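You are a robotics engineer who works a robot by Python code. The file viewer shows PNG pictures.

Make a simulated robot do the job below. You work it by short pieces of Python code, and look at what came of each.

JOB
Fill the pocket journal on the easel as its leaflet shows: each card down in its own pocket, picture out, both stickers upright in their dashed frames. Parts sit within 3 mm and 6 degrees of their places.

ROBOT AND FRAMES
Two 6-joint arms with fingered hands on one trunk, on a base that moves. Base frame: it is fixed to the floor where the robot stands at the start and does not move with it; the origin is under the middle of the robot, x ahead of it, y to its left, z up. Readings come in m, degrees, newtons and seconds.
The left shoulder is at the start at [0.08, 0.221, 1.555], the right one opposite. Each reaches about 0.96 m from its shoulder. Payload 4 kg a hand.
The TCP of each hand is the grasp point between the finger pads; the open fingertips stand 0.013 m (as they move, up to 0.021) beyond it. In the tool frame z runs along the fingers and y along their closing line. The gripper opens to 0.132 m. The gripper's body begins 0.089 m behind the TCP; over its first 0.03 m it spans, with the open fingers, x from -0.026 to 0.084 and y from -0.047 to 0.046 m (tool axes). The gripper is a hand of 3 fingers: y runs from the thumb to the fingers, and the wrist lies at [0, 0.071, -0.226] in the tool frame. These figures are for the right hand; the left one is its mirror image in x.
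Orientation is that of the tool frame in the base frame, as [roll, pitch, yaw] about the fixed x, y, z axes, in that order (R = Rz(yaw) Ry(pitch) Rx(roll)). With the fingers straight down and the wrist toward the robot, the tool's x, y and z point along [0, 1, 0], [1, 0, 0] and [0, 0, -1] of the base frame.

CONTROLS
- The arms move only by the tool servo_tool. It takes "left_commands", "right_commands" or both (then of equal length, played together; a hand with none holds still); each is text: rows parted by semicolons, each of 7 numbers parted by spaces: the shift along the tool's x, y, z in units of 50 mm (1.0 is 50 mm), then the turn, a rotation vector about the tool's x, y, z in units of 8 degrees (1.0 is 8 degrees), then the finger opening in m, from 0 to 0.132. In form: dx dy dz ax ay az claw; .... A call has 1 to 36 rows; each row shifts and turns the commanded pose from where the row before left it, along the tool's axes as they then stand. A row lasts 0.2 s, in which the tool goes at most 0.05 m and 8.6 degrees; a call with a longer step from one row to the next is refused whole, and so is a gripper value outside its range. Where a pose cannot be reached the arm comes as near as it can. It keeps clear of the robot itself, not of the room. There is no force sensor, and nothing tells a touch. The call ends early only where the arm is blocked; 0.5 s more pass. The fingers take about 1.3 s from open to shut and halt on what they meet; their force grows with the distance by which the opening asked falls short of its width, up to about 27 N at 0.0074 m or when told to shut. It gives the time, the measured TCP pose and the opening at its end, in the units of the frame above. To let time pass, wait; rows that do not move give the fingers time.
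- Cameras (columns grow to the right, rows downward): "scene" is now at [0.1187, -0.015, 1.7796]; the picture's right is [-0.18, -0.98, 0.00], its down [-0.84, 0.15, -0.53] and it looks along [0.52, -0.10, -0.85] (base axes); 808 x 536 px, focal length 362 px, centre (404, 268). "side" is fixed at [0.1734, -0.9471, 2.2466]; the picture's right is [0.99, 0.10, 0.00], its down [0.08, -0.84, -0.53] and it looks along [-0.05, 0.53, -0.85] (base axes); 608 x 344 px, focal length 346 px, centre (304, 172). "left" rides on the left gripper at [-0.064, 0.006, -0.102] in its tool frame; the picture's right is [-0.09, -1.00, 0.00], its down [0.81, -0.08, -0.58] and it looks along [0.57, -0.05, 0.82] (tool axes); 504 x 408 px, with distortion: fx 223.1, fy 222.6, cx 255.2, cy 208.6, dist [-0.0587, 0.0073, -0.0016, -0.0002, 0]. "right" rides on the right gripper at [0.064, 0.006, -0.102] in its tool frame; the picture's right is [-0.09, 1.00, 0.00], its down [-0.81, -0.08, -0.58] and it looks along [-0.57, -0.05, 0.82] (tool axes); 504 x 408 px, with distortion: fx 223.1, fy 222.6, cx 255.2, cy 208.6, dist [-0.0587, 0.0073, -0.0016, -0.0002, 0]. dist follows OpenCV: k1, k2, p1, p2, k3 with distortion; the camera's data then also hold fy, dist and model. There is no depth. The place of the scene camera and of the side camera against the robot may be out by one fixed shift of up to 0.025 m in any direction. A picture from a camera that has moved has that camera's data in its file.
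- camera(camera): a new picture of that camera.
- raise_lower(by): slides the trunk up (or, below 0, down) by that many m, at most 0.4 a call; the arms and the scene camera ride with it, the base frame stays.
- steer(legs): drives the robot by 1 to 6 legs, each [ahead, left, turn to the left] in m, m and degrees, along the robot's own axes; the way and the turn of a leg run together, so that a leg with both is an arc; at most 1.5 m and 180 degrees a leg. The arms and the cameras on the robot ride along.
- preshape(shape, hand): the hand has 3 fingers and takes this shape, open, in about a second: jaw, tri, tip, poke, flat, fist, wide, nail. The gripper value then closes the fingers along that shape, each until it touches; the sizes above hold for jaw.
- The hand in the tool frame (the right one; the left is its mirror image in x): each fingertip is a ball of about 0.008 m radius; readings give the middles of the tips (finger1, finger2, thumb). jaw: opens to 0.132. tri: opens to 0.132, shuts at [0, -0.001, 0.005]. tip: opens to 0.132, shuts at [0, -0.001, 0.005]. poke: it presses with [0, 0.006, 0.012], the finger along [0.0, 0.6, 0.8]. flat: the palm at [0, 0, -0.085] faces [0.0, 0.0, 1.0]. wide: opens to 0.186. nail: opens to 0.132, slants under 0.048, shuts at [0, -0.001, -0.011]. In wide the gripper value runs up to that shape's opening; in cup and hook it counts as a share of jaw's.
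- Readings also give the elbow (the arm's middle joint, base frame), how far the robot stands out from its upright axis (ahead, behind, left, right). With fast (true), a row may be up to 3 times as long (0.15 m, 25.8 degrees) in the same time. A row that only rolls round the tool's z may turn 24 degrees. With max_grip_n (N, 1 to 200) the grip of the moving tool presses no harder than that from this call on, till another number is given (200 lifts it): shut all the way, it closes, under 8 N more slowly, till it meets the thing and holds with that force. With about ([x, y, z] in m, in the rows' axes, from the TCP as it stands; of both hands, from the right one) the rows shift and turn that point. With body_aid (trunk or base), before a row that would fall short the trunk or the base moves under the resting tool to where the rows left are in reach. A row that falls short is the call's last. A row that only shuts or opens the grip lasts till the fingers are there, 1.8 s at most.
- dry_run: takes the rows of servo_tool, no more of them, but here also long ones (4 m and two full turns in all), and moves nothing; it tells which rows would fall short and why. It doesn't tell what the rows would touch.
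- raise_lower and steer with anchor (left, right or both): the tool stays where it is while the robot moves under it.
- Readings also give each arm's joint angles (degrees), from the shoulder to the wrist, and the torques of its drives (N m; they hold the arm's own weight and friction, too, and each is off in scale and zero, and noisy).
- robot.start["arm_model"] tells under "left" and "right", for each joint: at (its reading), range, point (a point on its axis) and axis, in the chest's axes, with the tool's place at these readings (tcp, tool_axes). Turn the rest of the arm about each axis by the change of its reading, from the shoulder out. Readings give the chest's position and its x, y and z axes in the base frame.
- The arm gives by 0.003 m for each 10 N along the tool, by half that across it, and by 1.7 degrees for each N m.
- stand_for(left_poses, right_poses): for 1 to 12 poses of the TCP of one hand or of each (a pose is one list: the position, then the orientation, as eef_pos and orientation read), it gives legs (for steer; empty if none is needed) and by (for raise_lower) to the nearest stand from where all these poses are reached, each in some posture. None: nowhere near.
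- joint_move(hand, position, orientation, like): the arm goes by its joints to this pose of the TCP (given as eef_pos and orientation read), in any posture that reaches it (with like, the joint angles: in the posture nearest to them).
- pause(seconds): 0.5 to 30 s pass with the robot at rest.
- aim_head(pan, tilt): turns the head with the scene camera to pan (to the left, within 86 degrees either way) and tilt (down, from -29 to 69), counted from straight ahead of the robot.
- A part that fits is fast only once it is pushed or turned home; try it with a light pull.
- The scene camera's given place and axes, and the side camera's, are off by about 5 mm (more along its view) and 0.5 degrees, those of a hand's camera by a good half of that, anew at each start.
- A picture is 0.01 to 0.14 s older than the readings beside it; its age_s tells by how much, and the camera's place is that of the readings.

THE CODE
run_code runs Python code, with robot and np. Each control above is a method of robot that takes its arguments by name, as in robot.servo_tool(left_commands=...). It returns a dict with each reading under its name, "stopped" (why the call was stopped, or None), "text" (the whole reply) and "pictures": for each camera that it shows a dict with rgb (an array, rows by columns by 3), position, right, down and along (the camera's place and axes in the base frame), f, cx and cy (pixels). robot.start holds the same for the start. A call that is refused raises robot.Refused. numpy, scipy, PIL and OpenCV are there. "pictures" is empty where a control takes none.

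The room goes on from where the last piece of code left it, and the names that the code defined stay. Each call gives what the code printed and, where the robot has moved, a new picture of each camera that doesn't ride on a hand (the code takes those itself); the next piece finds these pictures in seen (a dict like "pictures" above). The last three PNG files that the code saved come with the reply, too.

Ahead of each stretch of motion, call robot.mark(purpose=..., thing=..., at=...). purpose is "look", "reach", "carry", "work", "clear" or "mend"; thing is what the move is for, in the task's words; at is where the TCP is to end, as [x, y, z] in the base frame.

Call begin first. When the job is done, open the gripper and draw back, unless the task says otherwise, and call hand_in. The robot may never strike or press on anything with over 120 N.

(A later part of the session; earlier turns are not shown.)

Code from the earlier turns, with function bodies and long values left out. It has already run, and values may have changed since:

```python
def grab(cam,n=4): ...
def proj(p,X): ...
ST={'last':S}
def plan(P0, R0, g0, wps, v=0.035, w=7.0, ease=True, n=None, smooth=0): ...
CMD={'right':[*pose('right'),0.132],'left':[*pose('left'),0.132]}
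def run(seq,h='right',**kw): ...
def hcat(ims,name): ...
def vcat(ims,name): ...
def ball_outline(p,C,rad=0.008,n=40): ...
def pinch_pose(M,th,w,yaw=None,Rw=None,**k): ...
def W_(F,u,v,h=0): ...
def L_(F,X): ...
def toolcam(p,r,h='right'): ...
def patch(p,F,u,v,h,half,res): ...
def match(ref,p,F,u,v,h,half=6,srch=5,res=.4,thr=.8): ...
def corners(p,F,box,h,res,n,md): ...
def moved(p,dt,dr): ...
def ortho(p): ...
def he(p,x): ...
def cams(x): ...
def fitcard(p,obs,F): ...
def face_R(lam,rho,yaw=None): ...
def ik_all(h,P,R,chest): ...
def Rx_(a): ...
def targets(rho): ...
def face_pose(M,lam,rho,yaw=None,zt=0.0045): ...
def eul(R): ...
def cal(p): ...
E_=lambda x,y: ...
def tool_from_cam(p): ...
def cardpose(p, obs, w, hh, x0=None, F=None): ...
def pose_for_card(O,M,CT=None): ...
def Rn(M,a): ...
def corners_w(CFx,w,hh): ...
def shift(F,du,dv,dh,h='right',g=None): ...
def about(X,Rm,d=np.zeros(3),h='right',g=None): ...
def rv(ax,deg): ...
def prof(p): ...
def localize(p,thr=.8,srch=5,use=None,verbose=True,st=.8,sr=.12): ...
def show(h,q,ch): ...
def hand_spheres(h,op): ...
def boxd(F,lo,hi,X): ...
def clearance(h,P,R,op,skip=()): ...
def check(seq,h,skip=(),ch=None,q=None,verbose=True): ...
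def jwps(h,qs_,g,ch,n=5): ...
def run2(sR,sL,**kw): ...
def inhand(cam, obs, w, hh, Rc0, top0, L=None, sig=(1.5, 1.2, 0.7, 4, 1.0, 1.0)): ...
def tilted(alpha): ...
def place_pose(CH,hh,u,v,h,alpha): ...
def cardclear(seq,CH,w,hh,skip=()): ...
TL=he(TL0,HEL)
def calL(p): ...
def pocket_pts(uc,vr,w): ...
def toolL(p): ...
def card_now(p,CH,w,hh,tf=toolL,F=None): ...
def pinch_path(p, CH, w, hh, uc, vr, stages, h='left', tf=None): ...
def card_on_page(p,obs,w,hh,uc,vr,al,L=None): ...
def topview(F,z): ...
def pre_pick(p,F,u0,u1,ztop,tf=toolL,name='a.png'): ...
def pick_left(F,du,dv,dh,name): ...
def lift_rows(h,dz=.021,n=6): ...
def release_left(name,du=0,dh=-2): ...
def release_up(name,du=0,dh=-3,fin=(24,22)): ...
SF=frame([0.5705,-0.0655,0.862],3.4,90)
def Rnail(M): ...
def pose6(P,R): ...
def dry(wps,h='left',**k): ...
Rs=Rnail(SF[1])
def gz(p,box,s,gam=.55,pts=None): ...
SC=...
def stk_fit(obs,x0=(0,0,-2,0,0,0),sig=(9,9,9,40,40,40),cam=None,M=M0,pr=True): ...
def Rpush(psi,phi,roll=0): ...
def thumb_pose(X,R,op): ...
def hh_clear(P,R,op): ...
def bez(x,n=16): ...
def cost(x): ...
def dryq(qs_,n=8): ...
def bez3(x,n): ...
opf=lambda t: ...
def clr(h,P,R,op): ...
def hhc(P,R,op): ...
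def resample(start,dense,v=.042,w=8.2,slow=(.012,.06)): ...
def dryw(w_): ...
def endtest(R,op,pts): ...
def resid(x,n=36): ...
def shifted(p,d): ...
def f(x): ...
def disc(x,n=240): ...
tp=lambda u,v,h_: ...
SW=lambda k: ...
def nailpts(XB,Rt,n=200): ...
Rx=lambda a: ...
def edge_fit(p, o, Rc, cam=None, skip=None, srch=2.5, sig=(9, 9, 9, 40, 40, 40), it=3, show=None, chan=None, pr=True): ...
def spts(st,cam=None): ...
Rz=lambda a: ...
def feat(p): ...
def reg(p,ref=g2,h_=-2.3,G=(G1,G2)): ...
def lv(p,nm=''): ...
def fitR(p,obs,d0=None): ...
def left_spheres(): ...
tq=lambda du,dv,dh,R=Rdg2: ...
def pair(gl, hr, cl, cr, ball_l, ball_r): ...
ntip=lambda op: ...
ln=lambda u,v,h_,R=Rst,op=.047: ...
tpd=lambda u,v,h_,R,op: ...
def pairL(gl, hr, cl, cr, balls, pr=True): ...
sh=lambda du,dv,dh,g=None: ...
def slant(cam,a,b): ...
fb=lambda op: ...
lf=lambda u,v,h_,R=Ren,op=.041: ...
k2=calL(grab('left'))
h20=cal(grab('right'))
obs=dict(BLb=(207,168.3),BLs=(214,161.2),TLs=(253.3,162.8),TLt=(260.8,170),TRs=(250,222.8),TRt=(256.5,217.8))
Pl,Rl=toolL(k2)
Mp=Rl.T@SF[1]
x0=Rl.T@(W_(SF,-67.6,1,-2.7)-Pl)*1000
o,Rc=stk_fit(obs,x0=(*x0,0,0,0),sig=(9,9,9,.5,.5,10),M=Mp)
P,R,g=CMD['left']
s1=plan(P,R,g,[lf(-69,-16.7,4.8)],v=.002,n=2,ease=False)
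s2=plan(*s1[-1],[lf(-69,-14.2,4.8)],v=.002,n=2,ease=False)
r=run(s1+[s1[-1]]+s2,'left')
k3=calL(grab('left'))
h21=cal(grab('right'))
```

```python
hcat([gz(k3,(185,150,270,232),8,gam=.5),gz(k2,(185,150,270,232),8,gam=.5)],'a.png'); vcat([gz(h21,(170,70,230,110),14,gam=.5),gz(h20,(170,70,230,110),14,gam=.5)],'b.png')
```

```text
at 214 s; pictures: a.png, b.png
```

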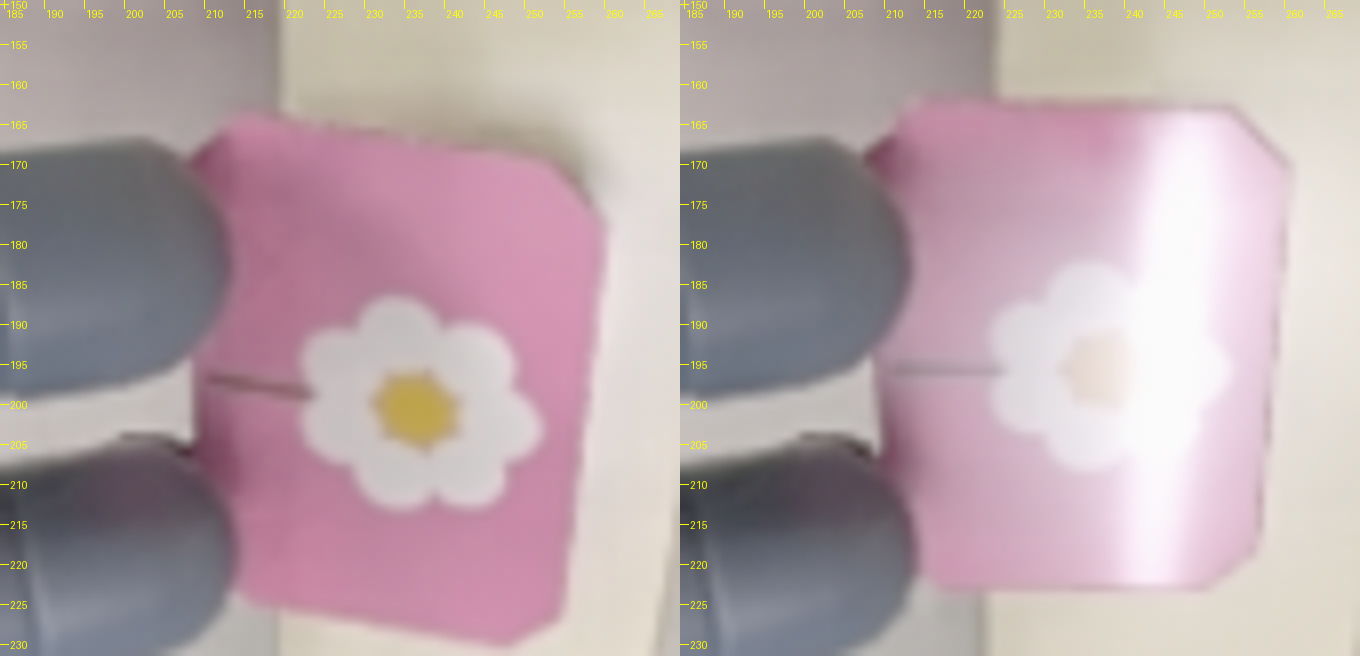

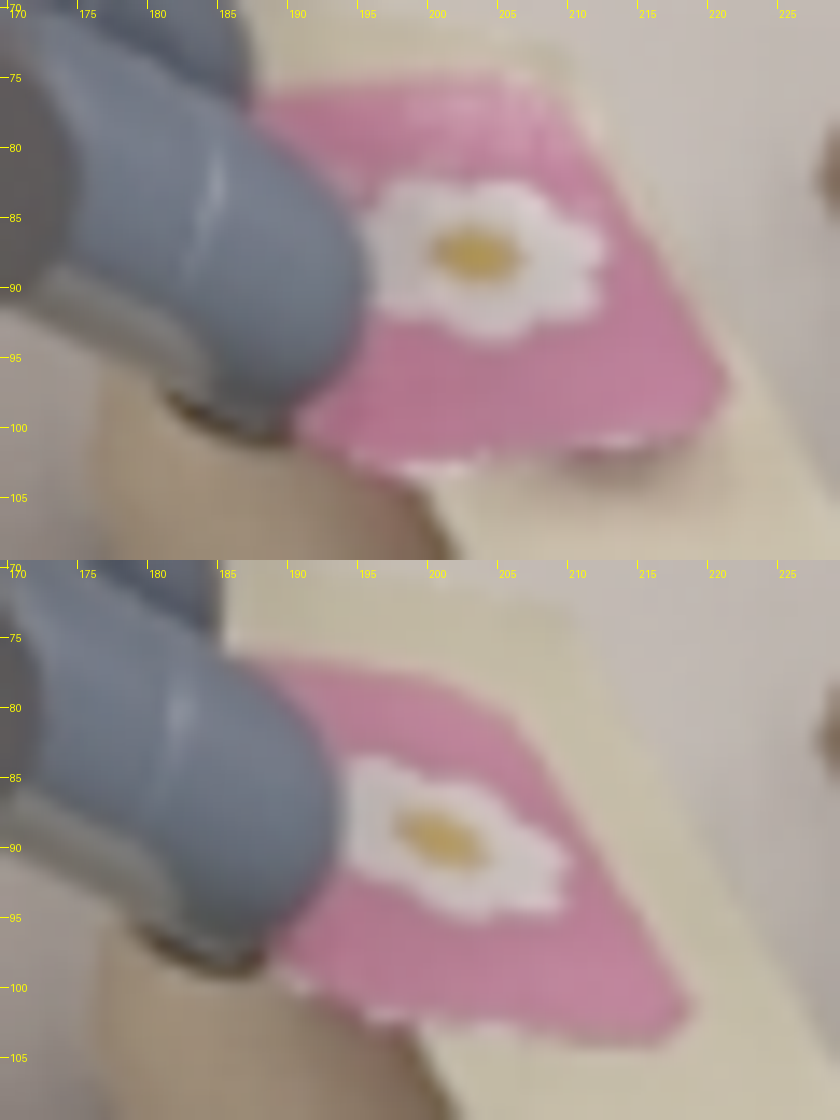

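```python
obs=dict(BLb=(207.6,169.5),BLs=(214.7,163.2),TLs=(252.5,169.3),TLt=(260.6,177.8),TRs=(248,230.3),TRt=(254.8,226.3),BRs=(215.3,224.6))
Pl,Rl=toolL(k3); Mp=Rl.T@SF[1]
x0=Rl.T@(W_(SF,-67.6,4,-1.7)-Pl)*1000; print(x0)
o,Rc=stk_fit(obs,x0=(*x0,0,0,0),sig=(9,9,9,14,3,10),M=Mp)
print('sticker in SF',L_(SF,Pl+Rl@o), (SF[1].T@Rl@Rc).round(3))
for k,c in SC.items():
    X=(1000*o+Rc@np.array([*c,0])); print(k,X.round(1),L_(SF,Pl+Rl@X/1000).round(1))
print('finger ball SF',L_(SF,Pl+Rl@fb(.041)))
print(ST['last']['left_fingertips'])
# ball outline in the left camera
pts=[]
for c in [(-.0123,.0293,-.0104),(.0121,.0293,-.0109)]:
    pts.append(ball_outline(TL,np.array(c),.008) if True else None)
gz(k3,(185,160,235,240),12,gam=.45,pts=np.vstack(pts)).save('a.png')
```

```text
[ 1.4204 10.9925 -5.6856]
pose [ 1.16 12.11 -4.07 12.74  0.65 -0.65] sd [0.3 0.1 0.5 0.8 0.6 0.2] res [ 0.1 -0.3 -0.4  0.5  0.9  0.3 -0.7 -0.6  0.1 -0.  -0.2  0.3  0.1 -0.2]
sticker in SF [-67.8583   2.9671  -3.3668] [[ 1.    -0.012 -0.01 ]
 [ 0.009  0.975 -0.221]
 [ 0.012  0.22   0.975]]
BLs [-18.7  22.4  -2.1] [-87.7  -7.3  -5.9]
BLb [-15.   26.   -1.5] [-84.  -10.8  -6.7]
BRb [17.6 25.8 -1.9] [-51.4 -10.5  -6.3]
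BRs [21.2 22.1 -2.6] [-47.7  -6.9  -5.4]
TRs [21.1  1.8 -6.1] [-48.   13.2  -0.9]
TRt [17.3 -1.8 -6.7] [-51.7  16.8  -0.1]
TLt [-15.3  -1.6  -6.2] [-84.3  16.5  -0.5]
TLs [-18.9   2.1  -5.6] [-88.   12.8  -1.3]
finger ball SF [-68.9577 -13.9419   2.2964]
[[-0.0123, 0.0293, -0.0104], [0.0121, 0.0293, -0.0109], [0.0002, -0.0284, -0.012]]
at 214 s; pictures: a.png
```

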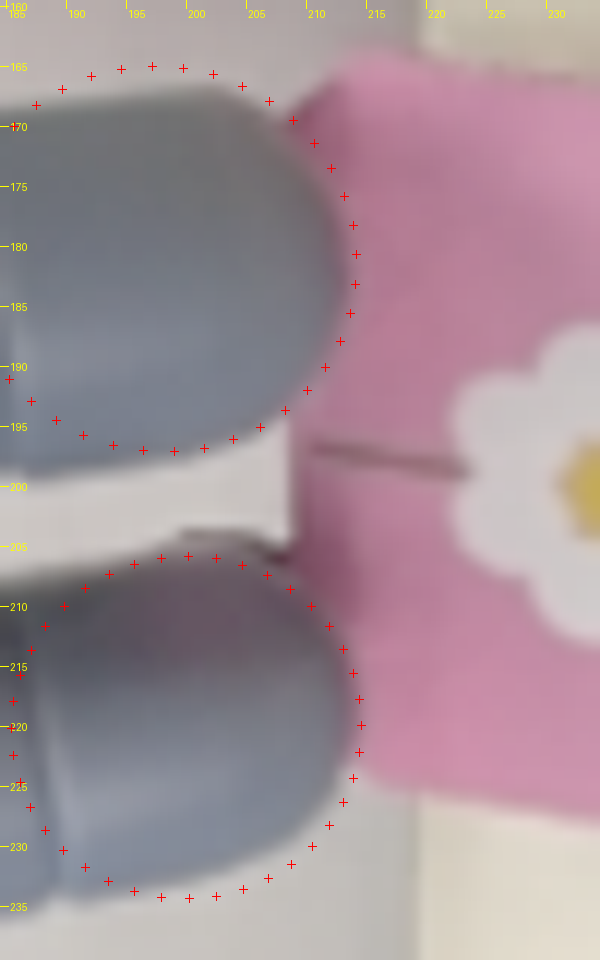

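```python
Pl,Rl=toolL(k3)
pts=[proj(h21,Pl+Rl@(o+Rc@np.array([*c,0])/1000))[0] for c in SC.values()]+[proj(h21,Pl+Rl@o)[0]]
bo=ball_outline(h21,Pl+Rl@np.array([.0121,.0293,-.0109]),.008)
print(np.round(pts,1), proj(h21,Pl+Rl@np.array([.0121,.0293,-.0109])))
print('cam in left tool',Rl.T@(h21['position']-Pl))
gz(h21,(172,70,228,110),20,gam=.5,pts=np.vstack([pts,bo])).save('a.png')
hh=cal(grab('right',12)); gz(hh,(172,78,204,108),32,gam=.5).save('b.png')
```

```text
[[183.9  81.4]
 [181.1  84. ]
 [192.3 105.8]
 [197.9 107.9]
 [220.3 105.1]
 [222.6 102.1]
 [209.9  81.5]
 [205.   79.6]
 [201.6  92.9]] [[187.7736  92.0994]]
cam in left tool [ 0.1837  0.0966 -0.1193]
at 214 s; pictures: a.png, b.png
```

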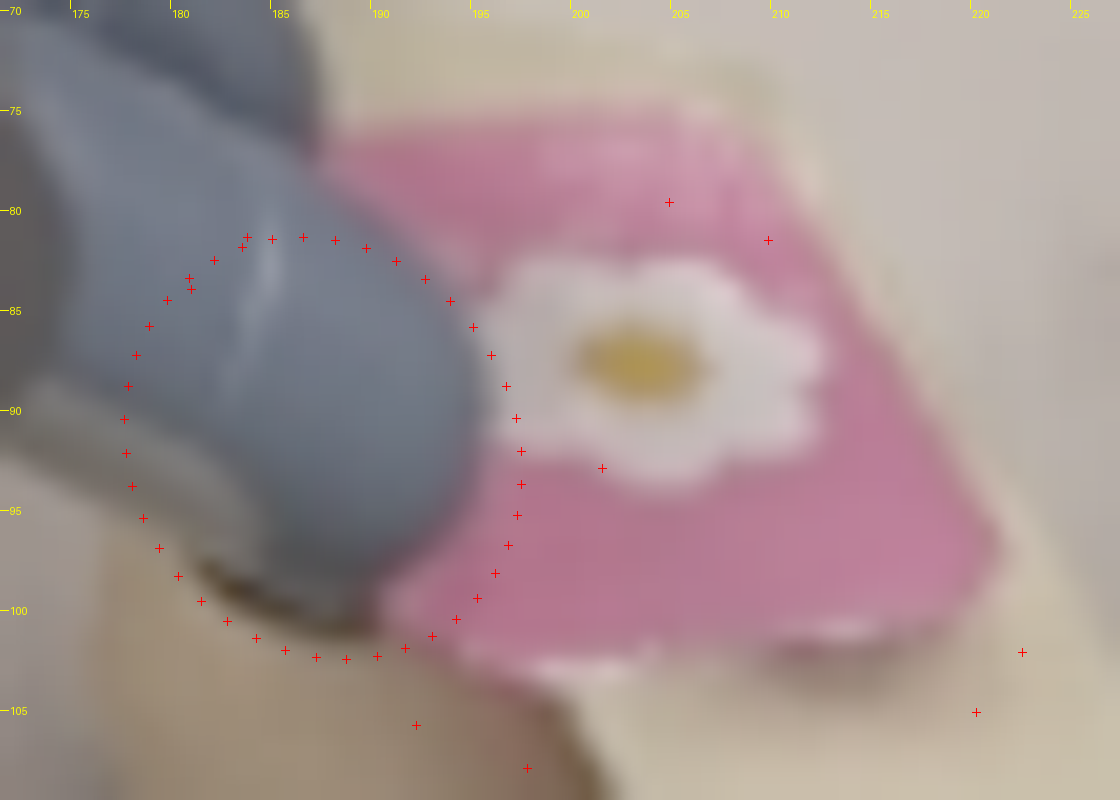

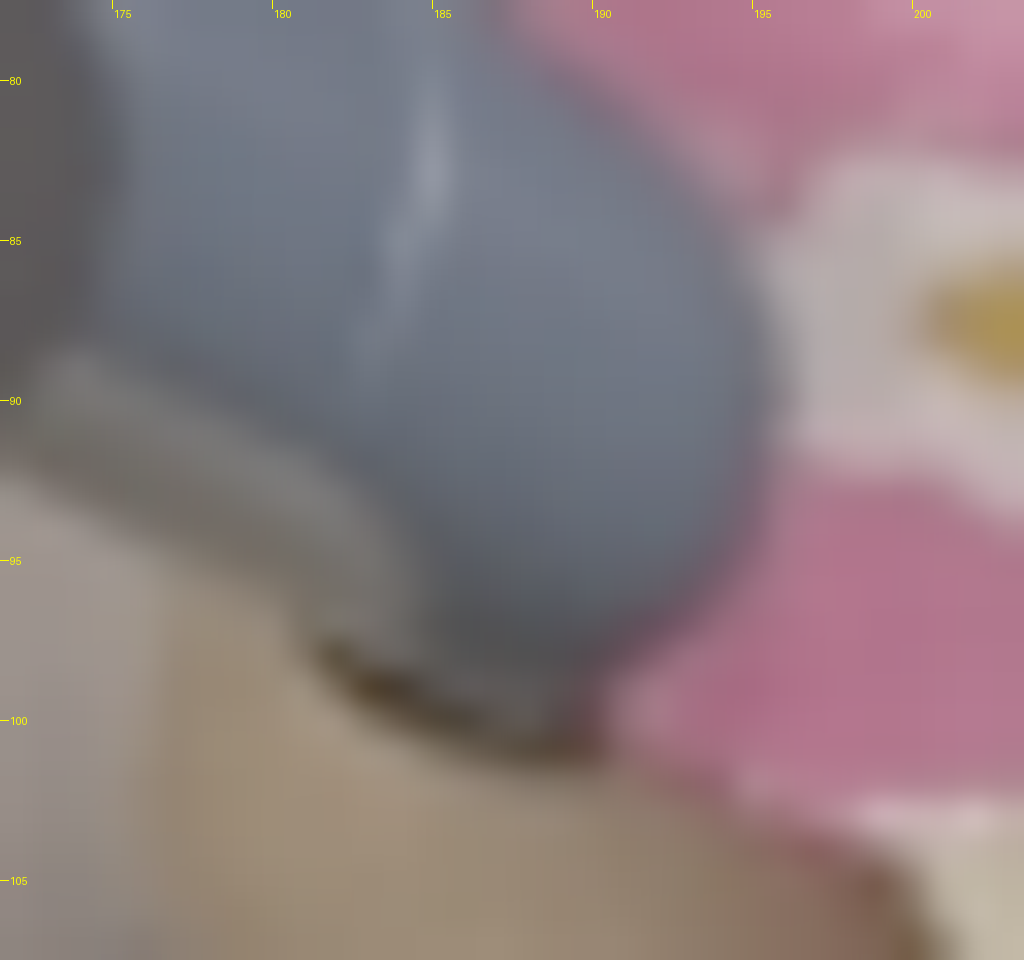

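```python
P,R,g=CMD['left']
r=run(plan(P,R,g,[lf(-69,-14.2,6.8)],v=.002,n=2,ease=False),'left')
k4=calL(grab('left')); h22=cal(grab('right',8))
hcat([gz(k4,(185,150,270,232),8,gam=.5),gz(k3,(185,150,270,232),8,gam=.5)],'a.png'); vcat([gz(h22,(170,70,230,110),14,gam=.5),gz(h21,(170,70,230,110),14,gam=.5)],'b.png')
```

```text
t 214.6 stopped None left P [0.5819 0.0042 0.8584] err mm [ 0.5 -1.4 -1.8] rot err [0.09 0.11 0.1 ] grip 0.0408 q [-40.7, -15.7, 0.0, 111.5, -31.4, -65.7, -130.5] chest [0.2089, -0.0404, 1.4555]
at 215 s; pictures: scene, side, a.png, b.png
```

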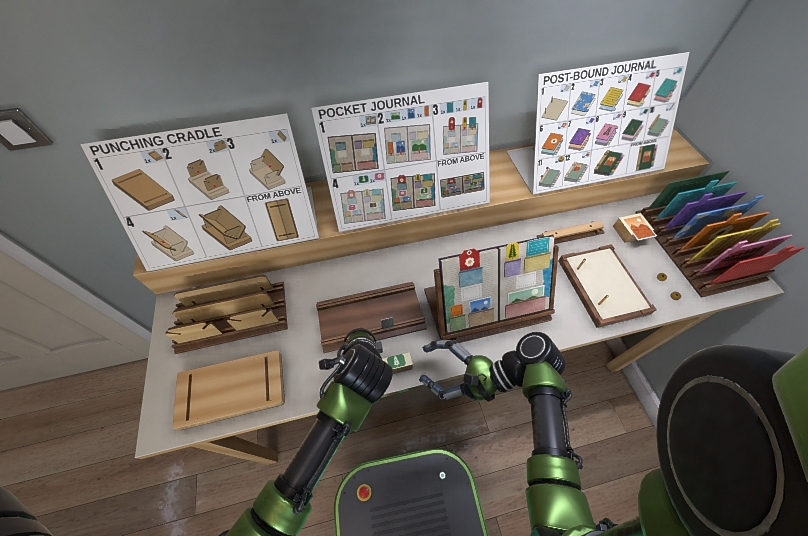

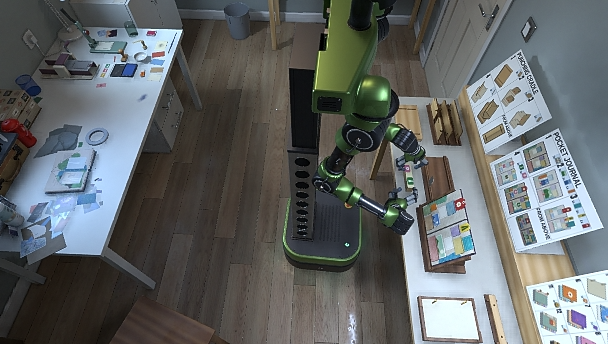

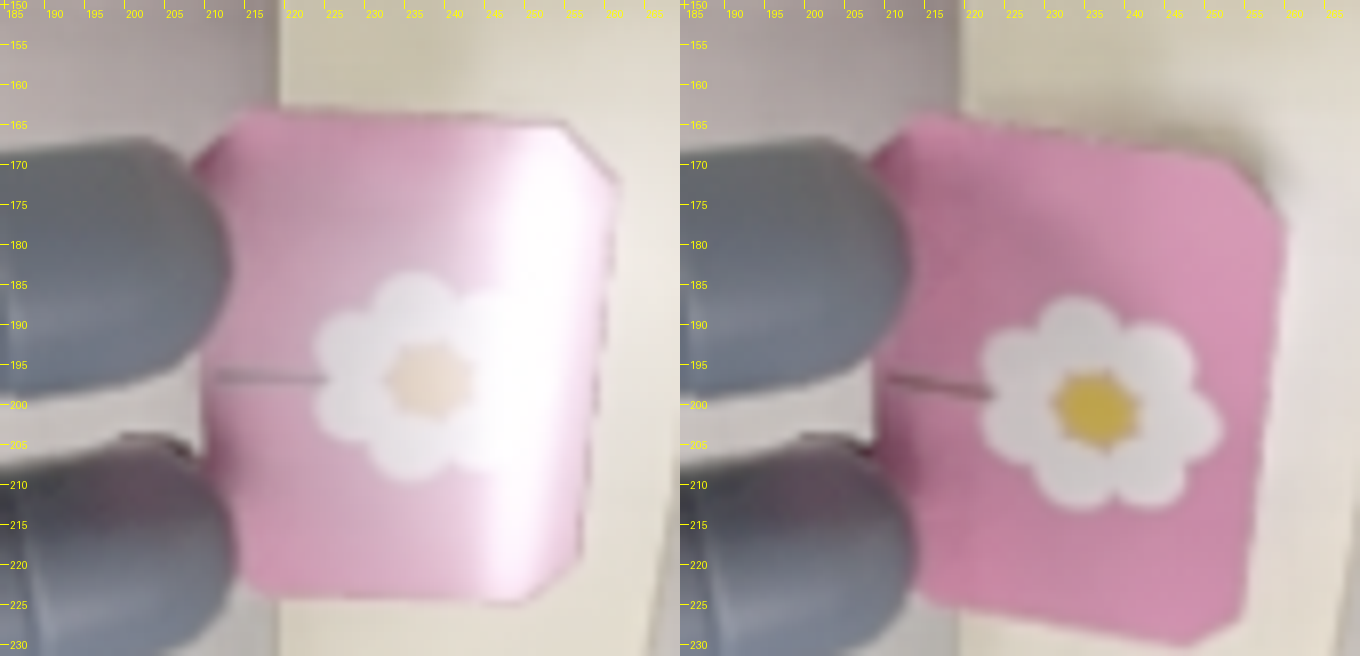

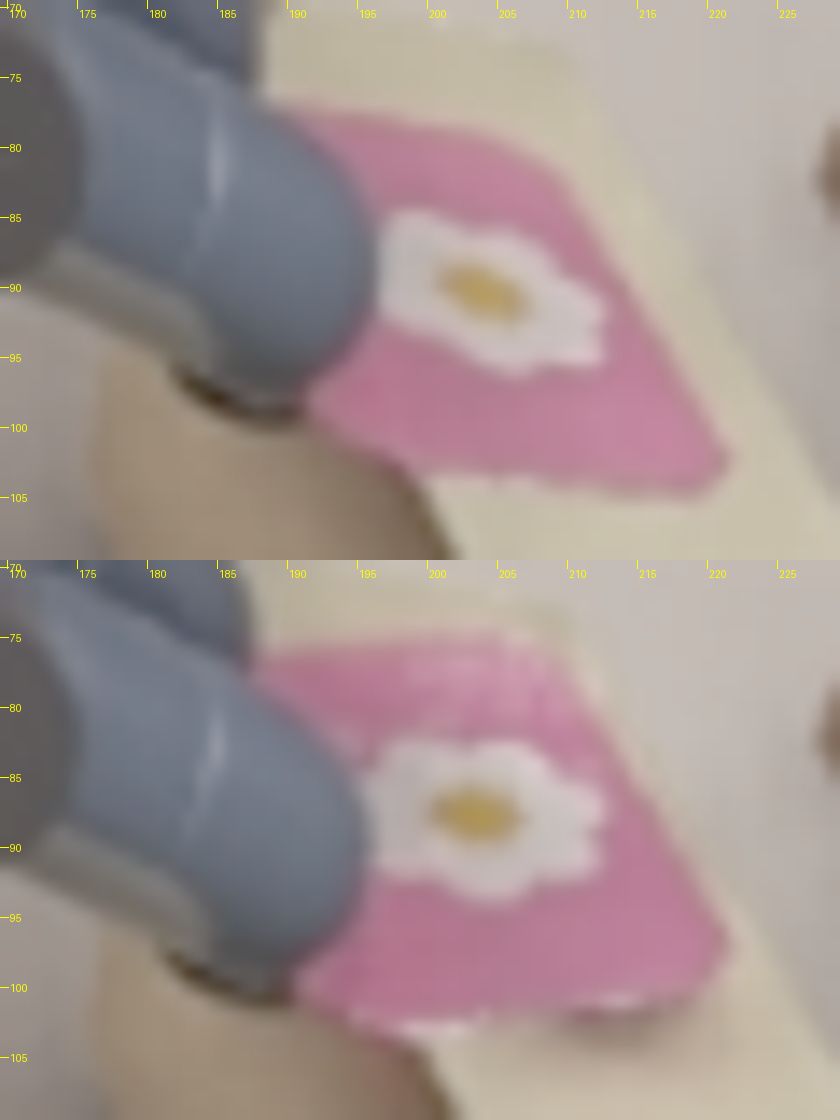

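```python
P,R,g=CMD['left']
r=run(plan(P,R,g,[lf(-69,-13.9,8.1)],v=.002,n=2,ease=False),'left')
k5=calL(grab('left')); h23=cal(grab('right',8))
hcat([gz(k5,(185,150,270,232),8,gam=.5),gz(k4,(185,150,270,232),8,gam=.5)],'a.png'); vcat([gz(h23,(170,70,230,110),14,gam=.5),gz(h22,(170,70,230,110),14,gam=.5)],'b.png')
```

```text
t 215.3 stopped None left P [0.5817 0.0032 0.8602] err mm [ 0.  -2.4 -1.3] rot err [0.09 0.11 0.1 ] grip 0.0408 q [-40.7, -15.6, 0.0, 111.7, -31.3, -65.9, -130.7] chest [0.2089, -0.0404, 1.4555]
at 215 s; pictures: scene, side, a.png, b.png
```

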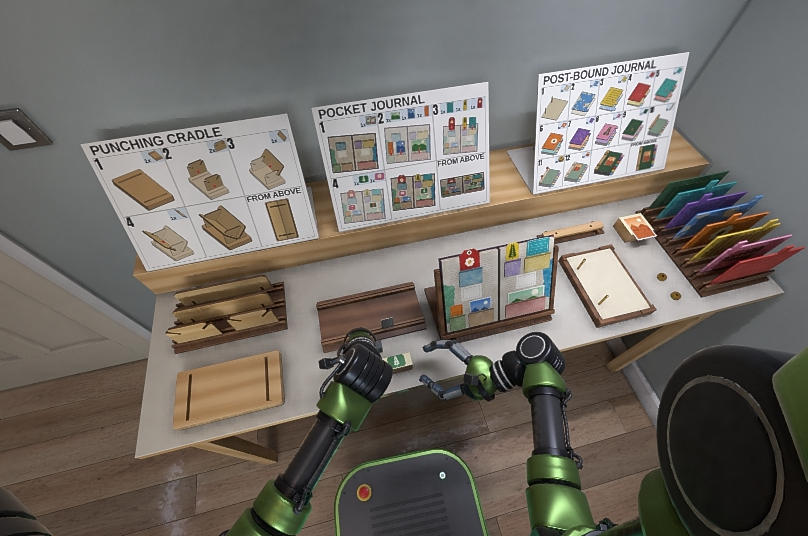

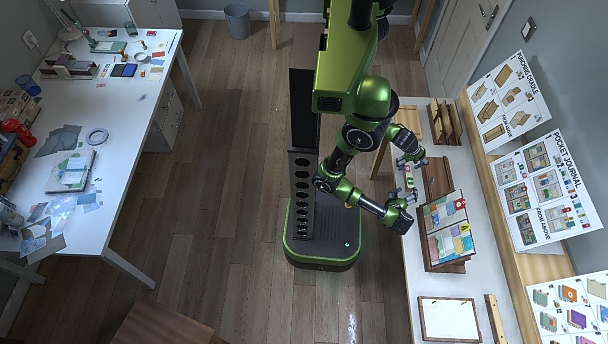

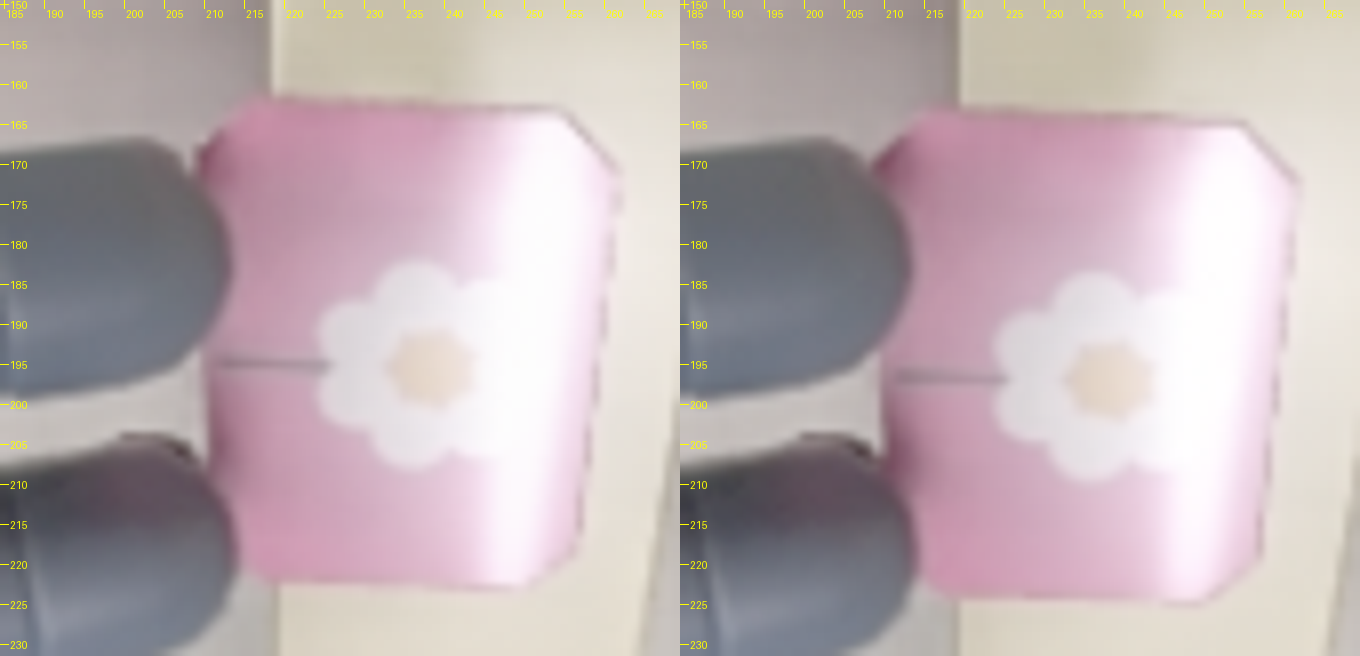

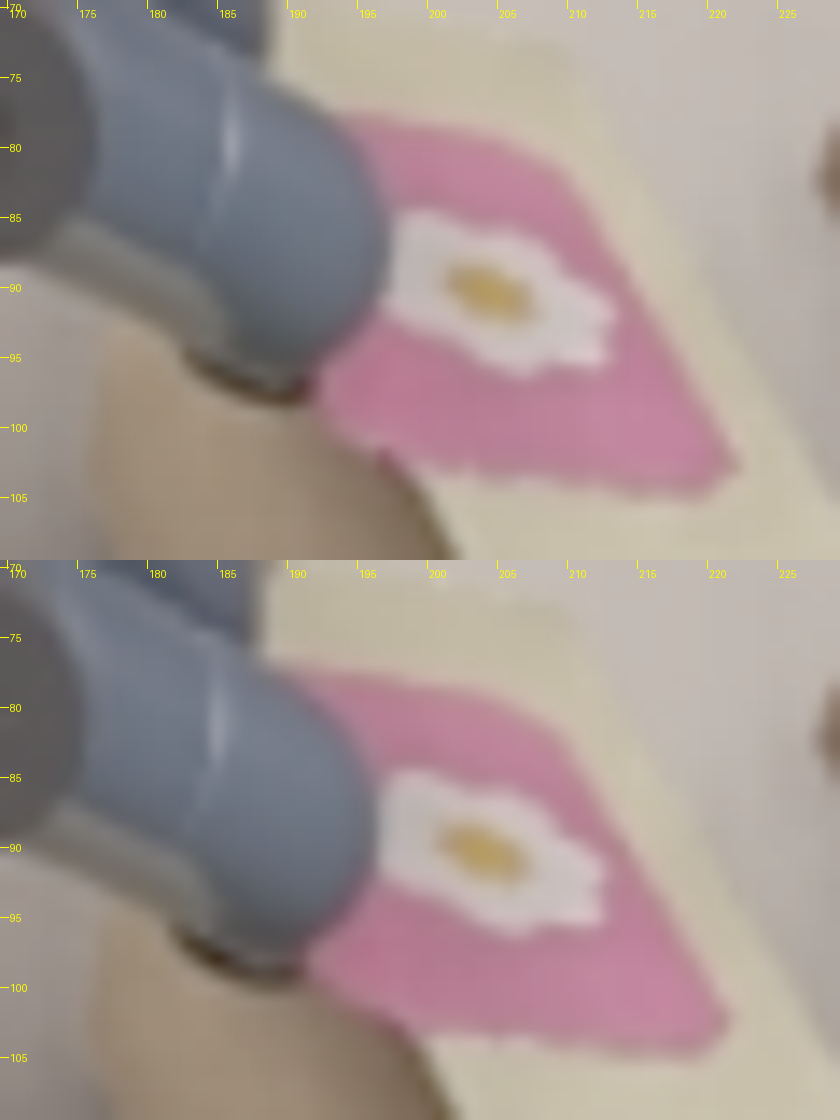

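```python
P,R,g=CMD['left']
s1=plan(P,R,g,[lf(-69,-14.3,6.3)],v=.002,n=2,ease=False)
s2=plan(*s1[-1],[lf(-69,-12.4,6.4)],v=.002,n=2,ease=False)
r=run(s1+[s1[-1]]+s2,'left')
k6=calL(grab('left')); h24=cal(grab('right',8))
hcat([gz(k6,(185,150,270,232),8,gam=.5),gz(k5,(185,150,270,232),8,gam=.5)],'a.png'); vcat([gz(h24,(170,70,230,110),14,gam=.5),gz(h23,(170,70,230,110),14,gam=.5)],'b.png')
```

```text
t 216.5 stopped None left P [0.5837 0.0039 0.8578] err mm [ 0.5 -1.8 -2. ] rot err [0.09 0.11 0.1 ] grip 0.0408 q [-40.4, -15.5, 0.0, 111.3, -31.2, -65.5, -130.9] chest [0.2089, -0.0404, 1.4555]
at 217 s; pictures: scene, side, a.png, b.png
```

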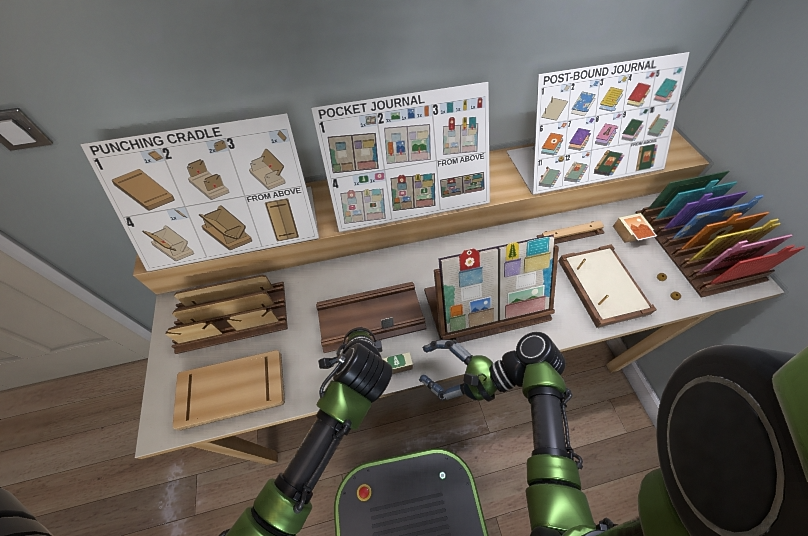

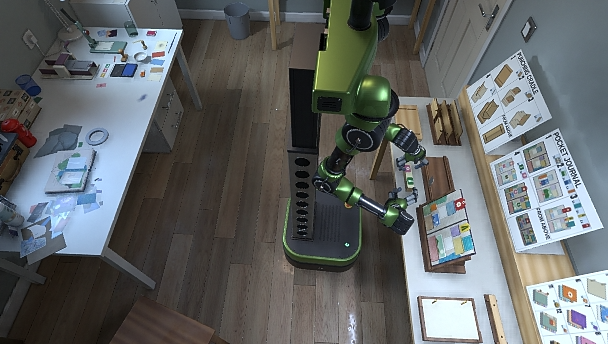

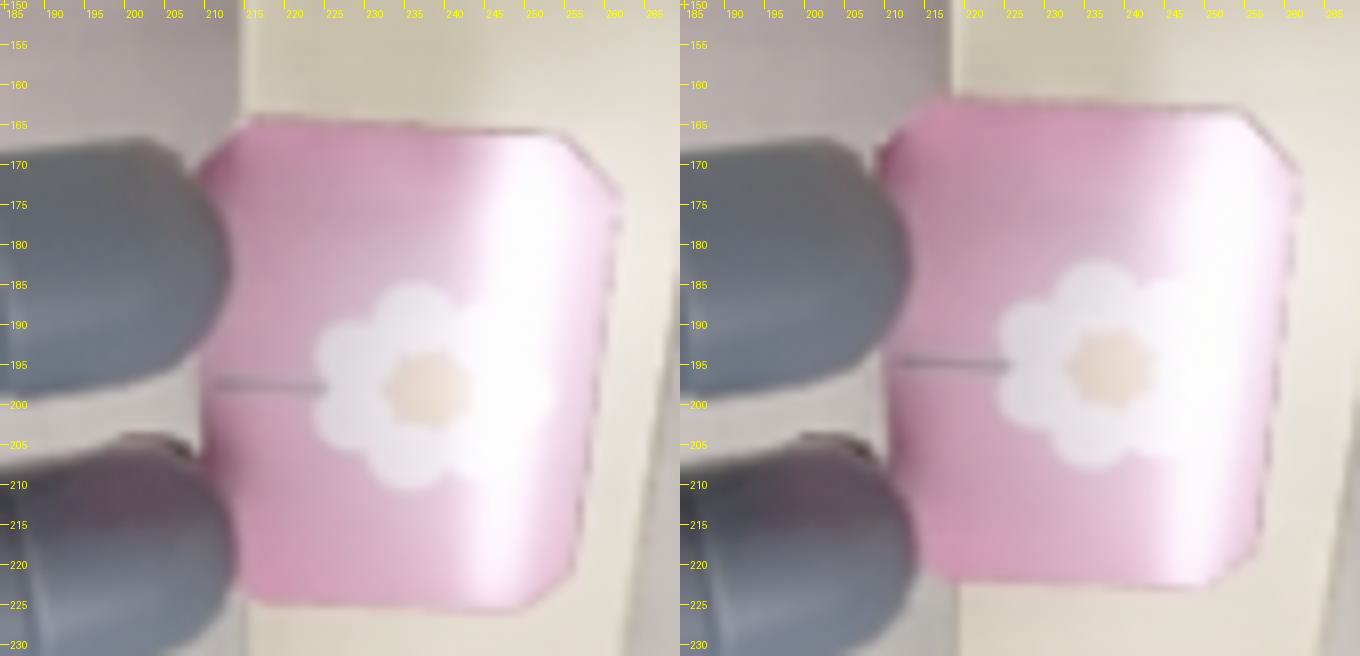

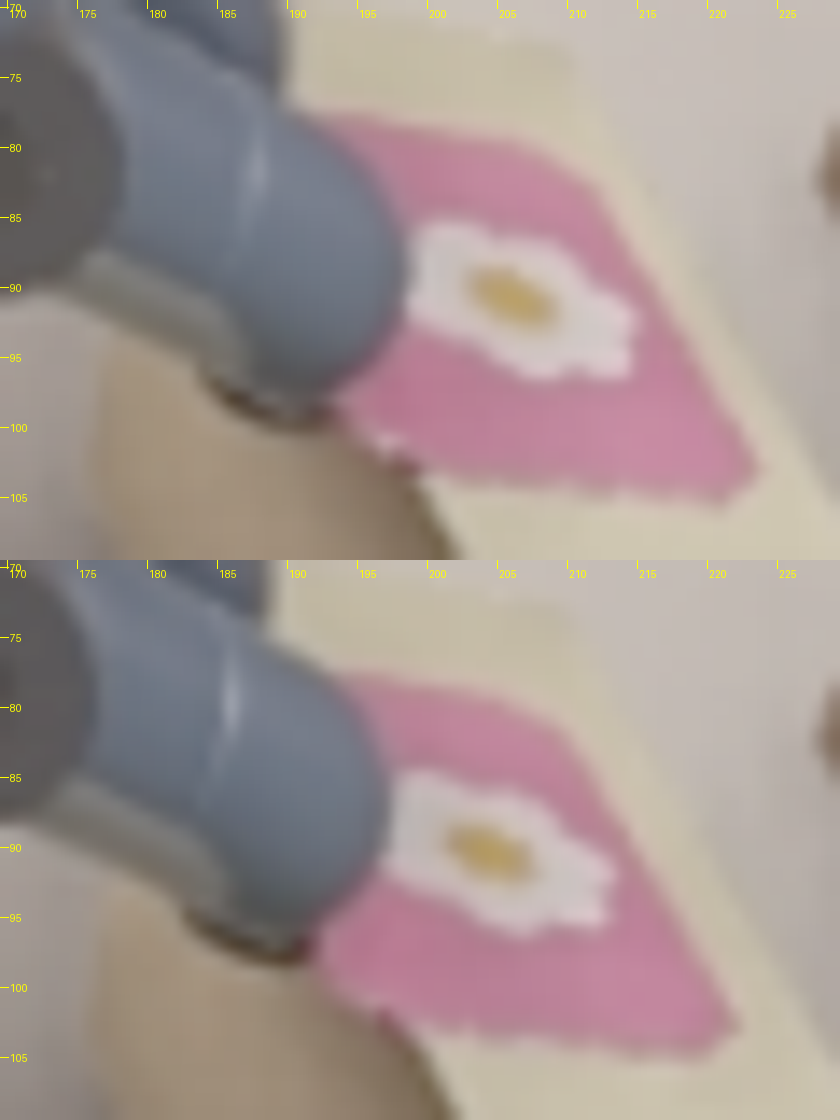

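```python
P,R,g=CMD['left']
s1=[lf(-69,-11.6,7.2),lf(-69,-10.8,8.1),lf(-69,-9.8,8.6),lf(-69,-8.6,8.7),lf(-69,-7.6,8.7)]
r=run(s1,'left')
k7=calL(grab('left')); h25=cal(grab('right',8))
hcat([gz(k7,(185,150,270,232),8,gam=.5),gz(k6,(185,150,270,232),8,gam=.5)],'a.png'); vcat([gz(h25,(175,70,255,110),14,gam=.5),gz(h24,(175,70,255,110),14,gam=.5)],'b.png')
```

```text
t 217.9 stopped None left P [0.5881 0.005  0.8605] err mm [ 0.1 -1.  -1.6] rot err [0.09 0.11 0.1 ] grip 0.0408 q [-39.8, -15.0, 0.0, 111.3, -30.8, -65.6, -131.7] chest [0.2089, -0.0404, 1.4555]
at 218 s; pictures: scene, side, a.png, b.png
```

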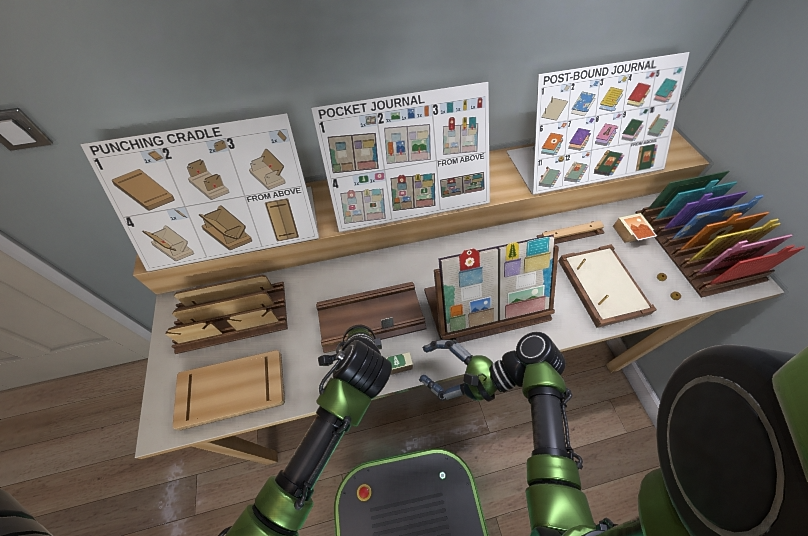

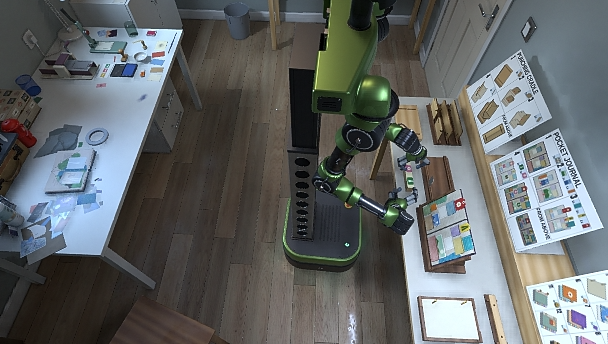

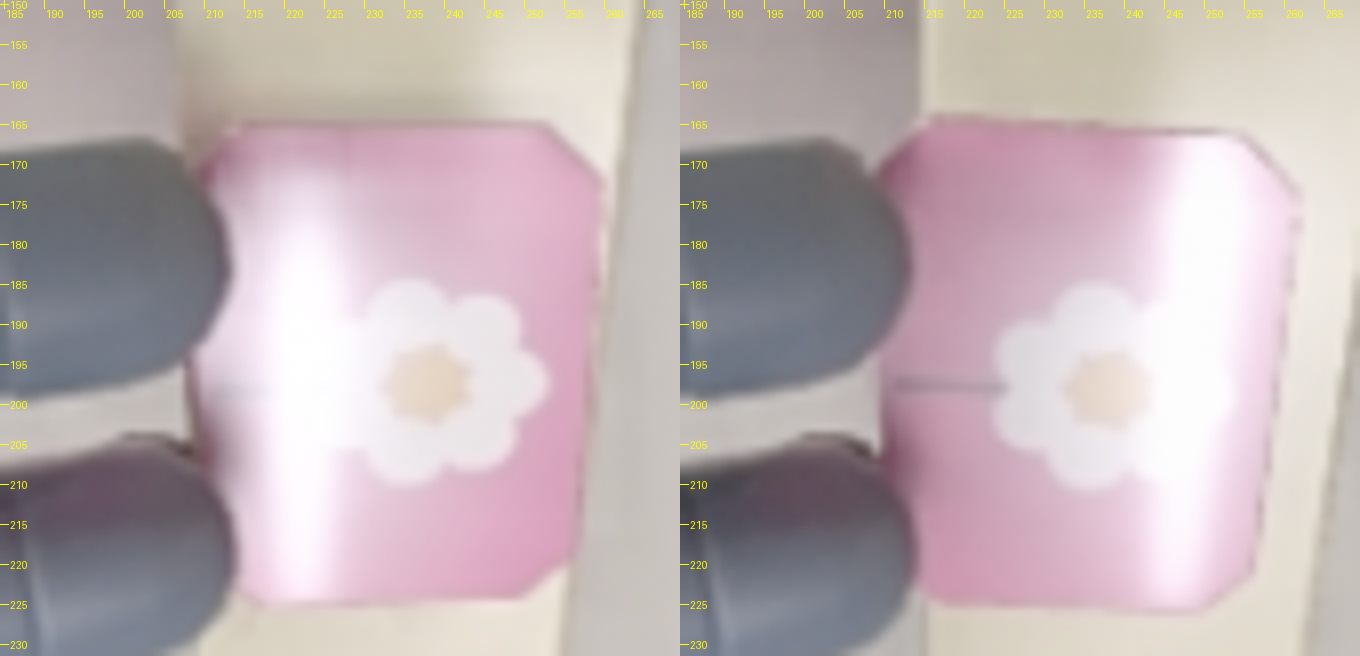

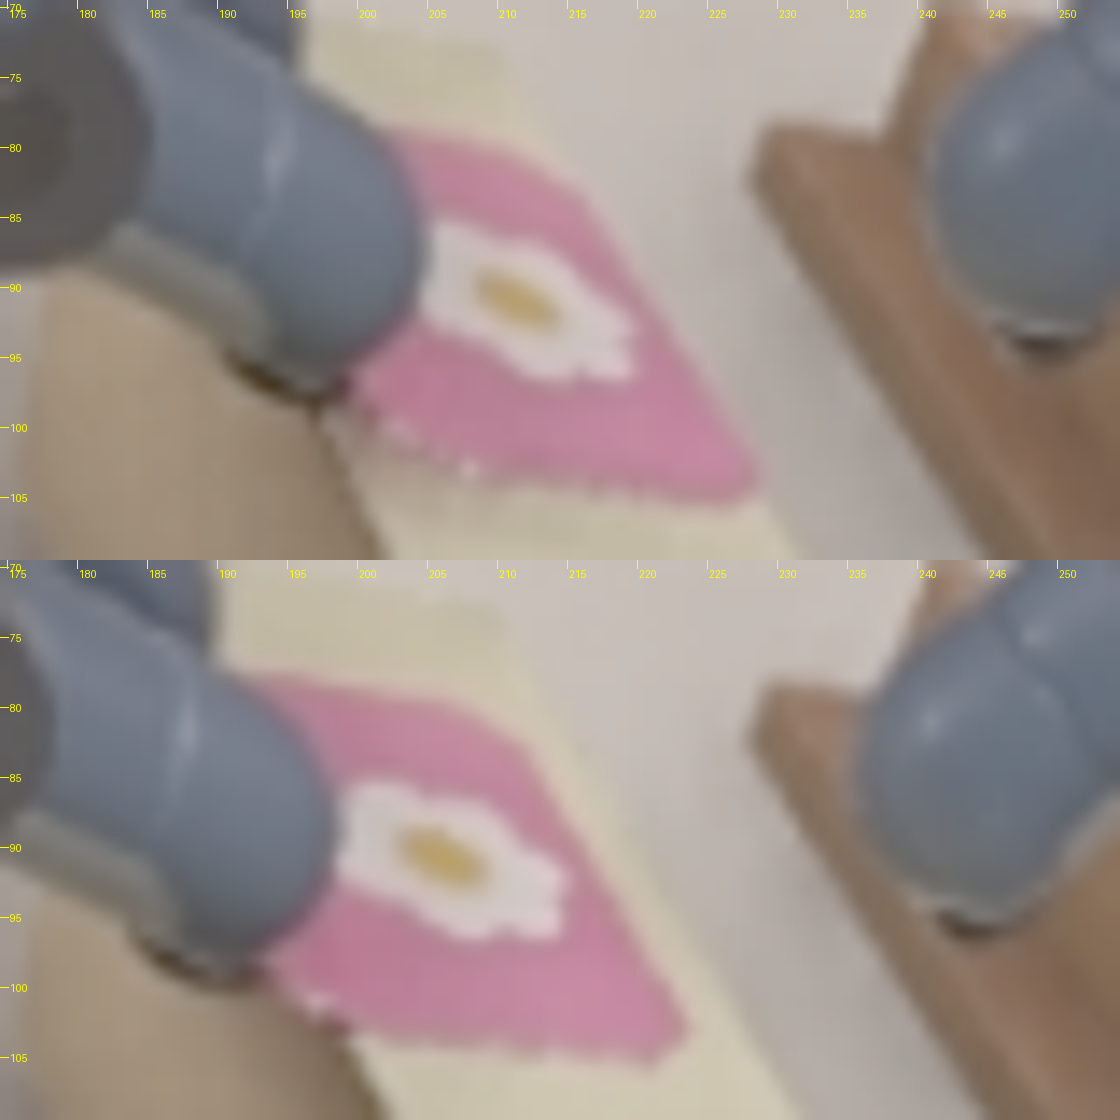

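```python
def fnotch(op): 
    return np.array([0,op/2+.0089-np.interp(op,[.015,.019,.028,.041],[.0056,.0052,.004,.0034]),np.interp(op,[.015,.019,.028,.041],[-.0031,-.0028,-.0021,-.0017])])
P,R,g=CMD['left']; N0=L_(SF,P+R@fnotch(g)); print(N0)
def nf(dv,dh,tilt,op,du=0):
    R_=Rs@Rx(tilt); return (W_(SF,*(N0+[du,dv,dh]))-R_@fnotch(op),R_,op)
print(np.allclose(nf(0,0,3,.041)[1],R))
seq=[nf(1.2,0,2,.0378),nf(2.0,0,0,.0346),nf(3.0,0,-2,.0313),nf(4.4,0,-3.5,.028),nf(4.8,0,-3.5,.028)]
robot.mark(purpose='reach',thing='pink flower sticker',at=[float(x) for x in seq[-1][0]])
r=run(seq,'left'); print(r['left_fingertips'])
k8=calL(grab('left')); h26=cal(grab('right',8))
gz(k8,(195,150,310,240),9,gam=.5).save('a.png'); gz(h26,(185,65,260,115),15,gam=.5).save('b.png')
```

```text
[-70.2977  -4.3608   0.4535]
True
t 219.5 stopped None left P [0.5867 0.0046 0.8583] err mm [ 1.2 -1.2 -0.9] rot err [-0.09 -0.11  0.1 ] grip 0.0291 q [-36.8, -12.4, 0.0, 109.9, -24.3, -69.7, -137.0] chest [0.2089, -0.0404, 1.4555]
[[-0.0113, 0.0225, -0.0105], [0.0121, 0.0225, -0.0112], [0.0001, -0.0238, -0.0124]]
at 220 s; pictures: scene, side, a.png, b.png
```

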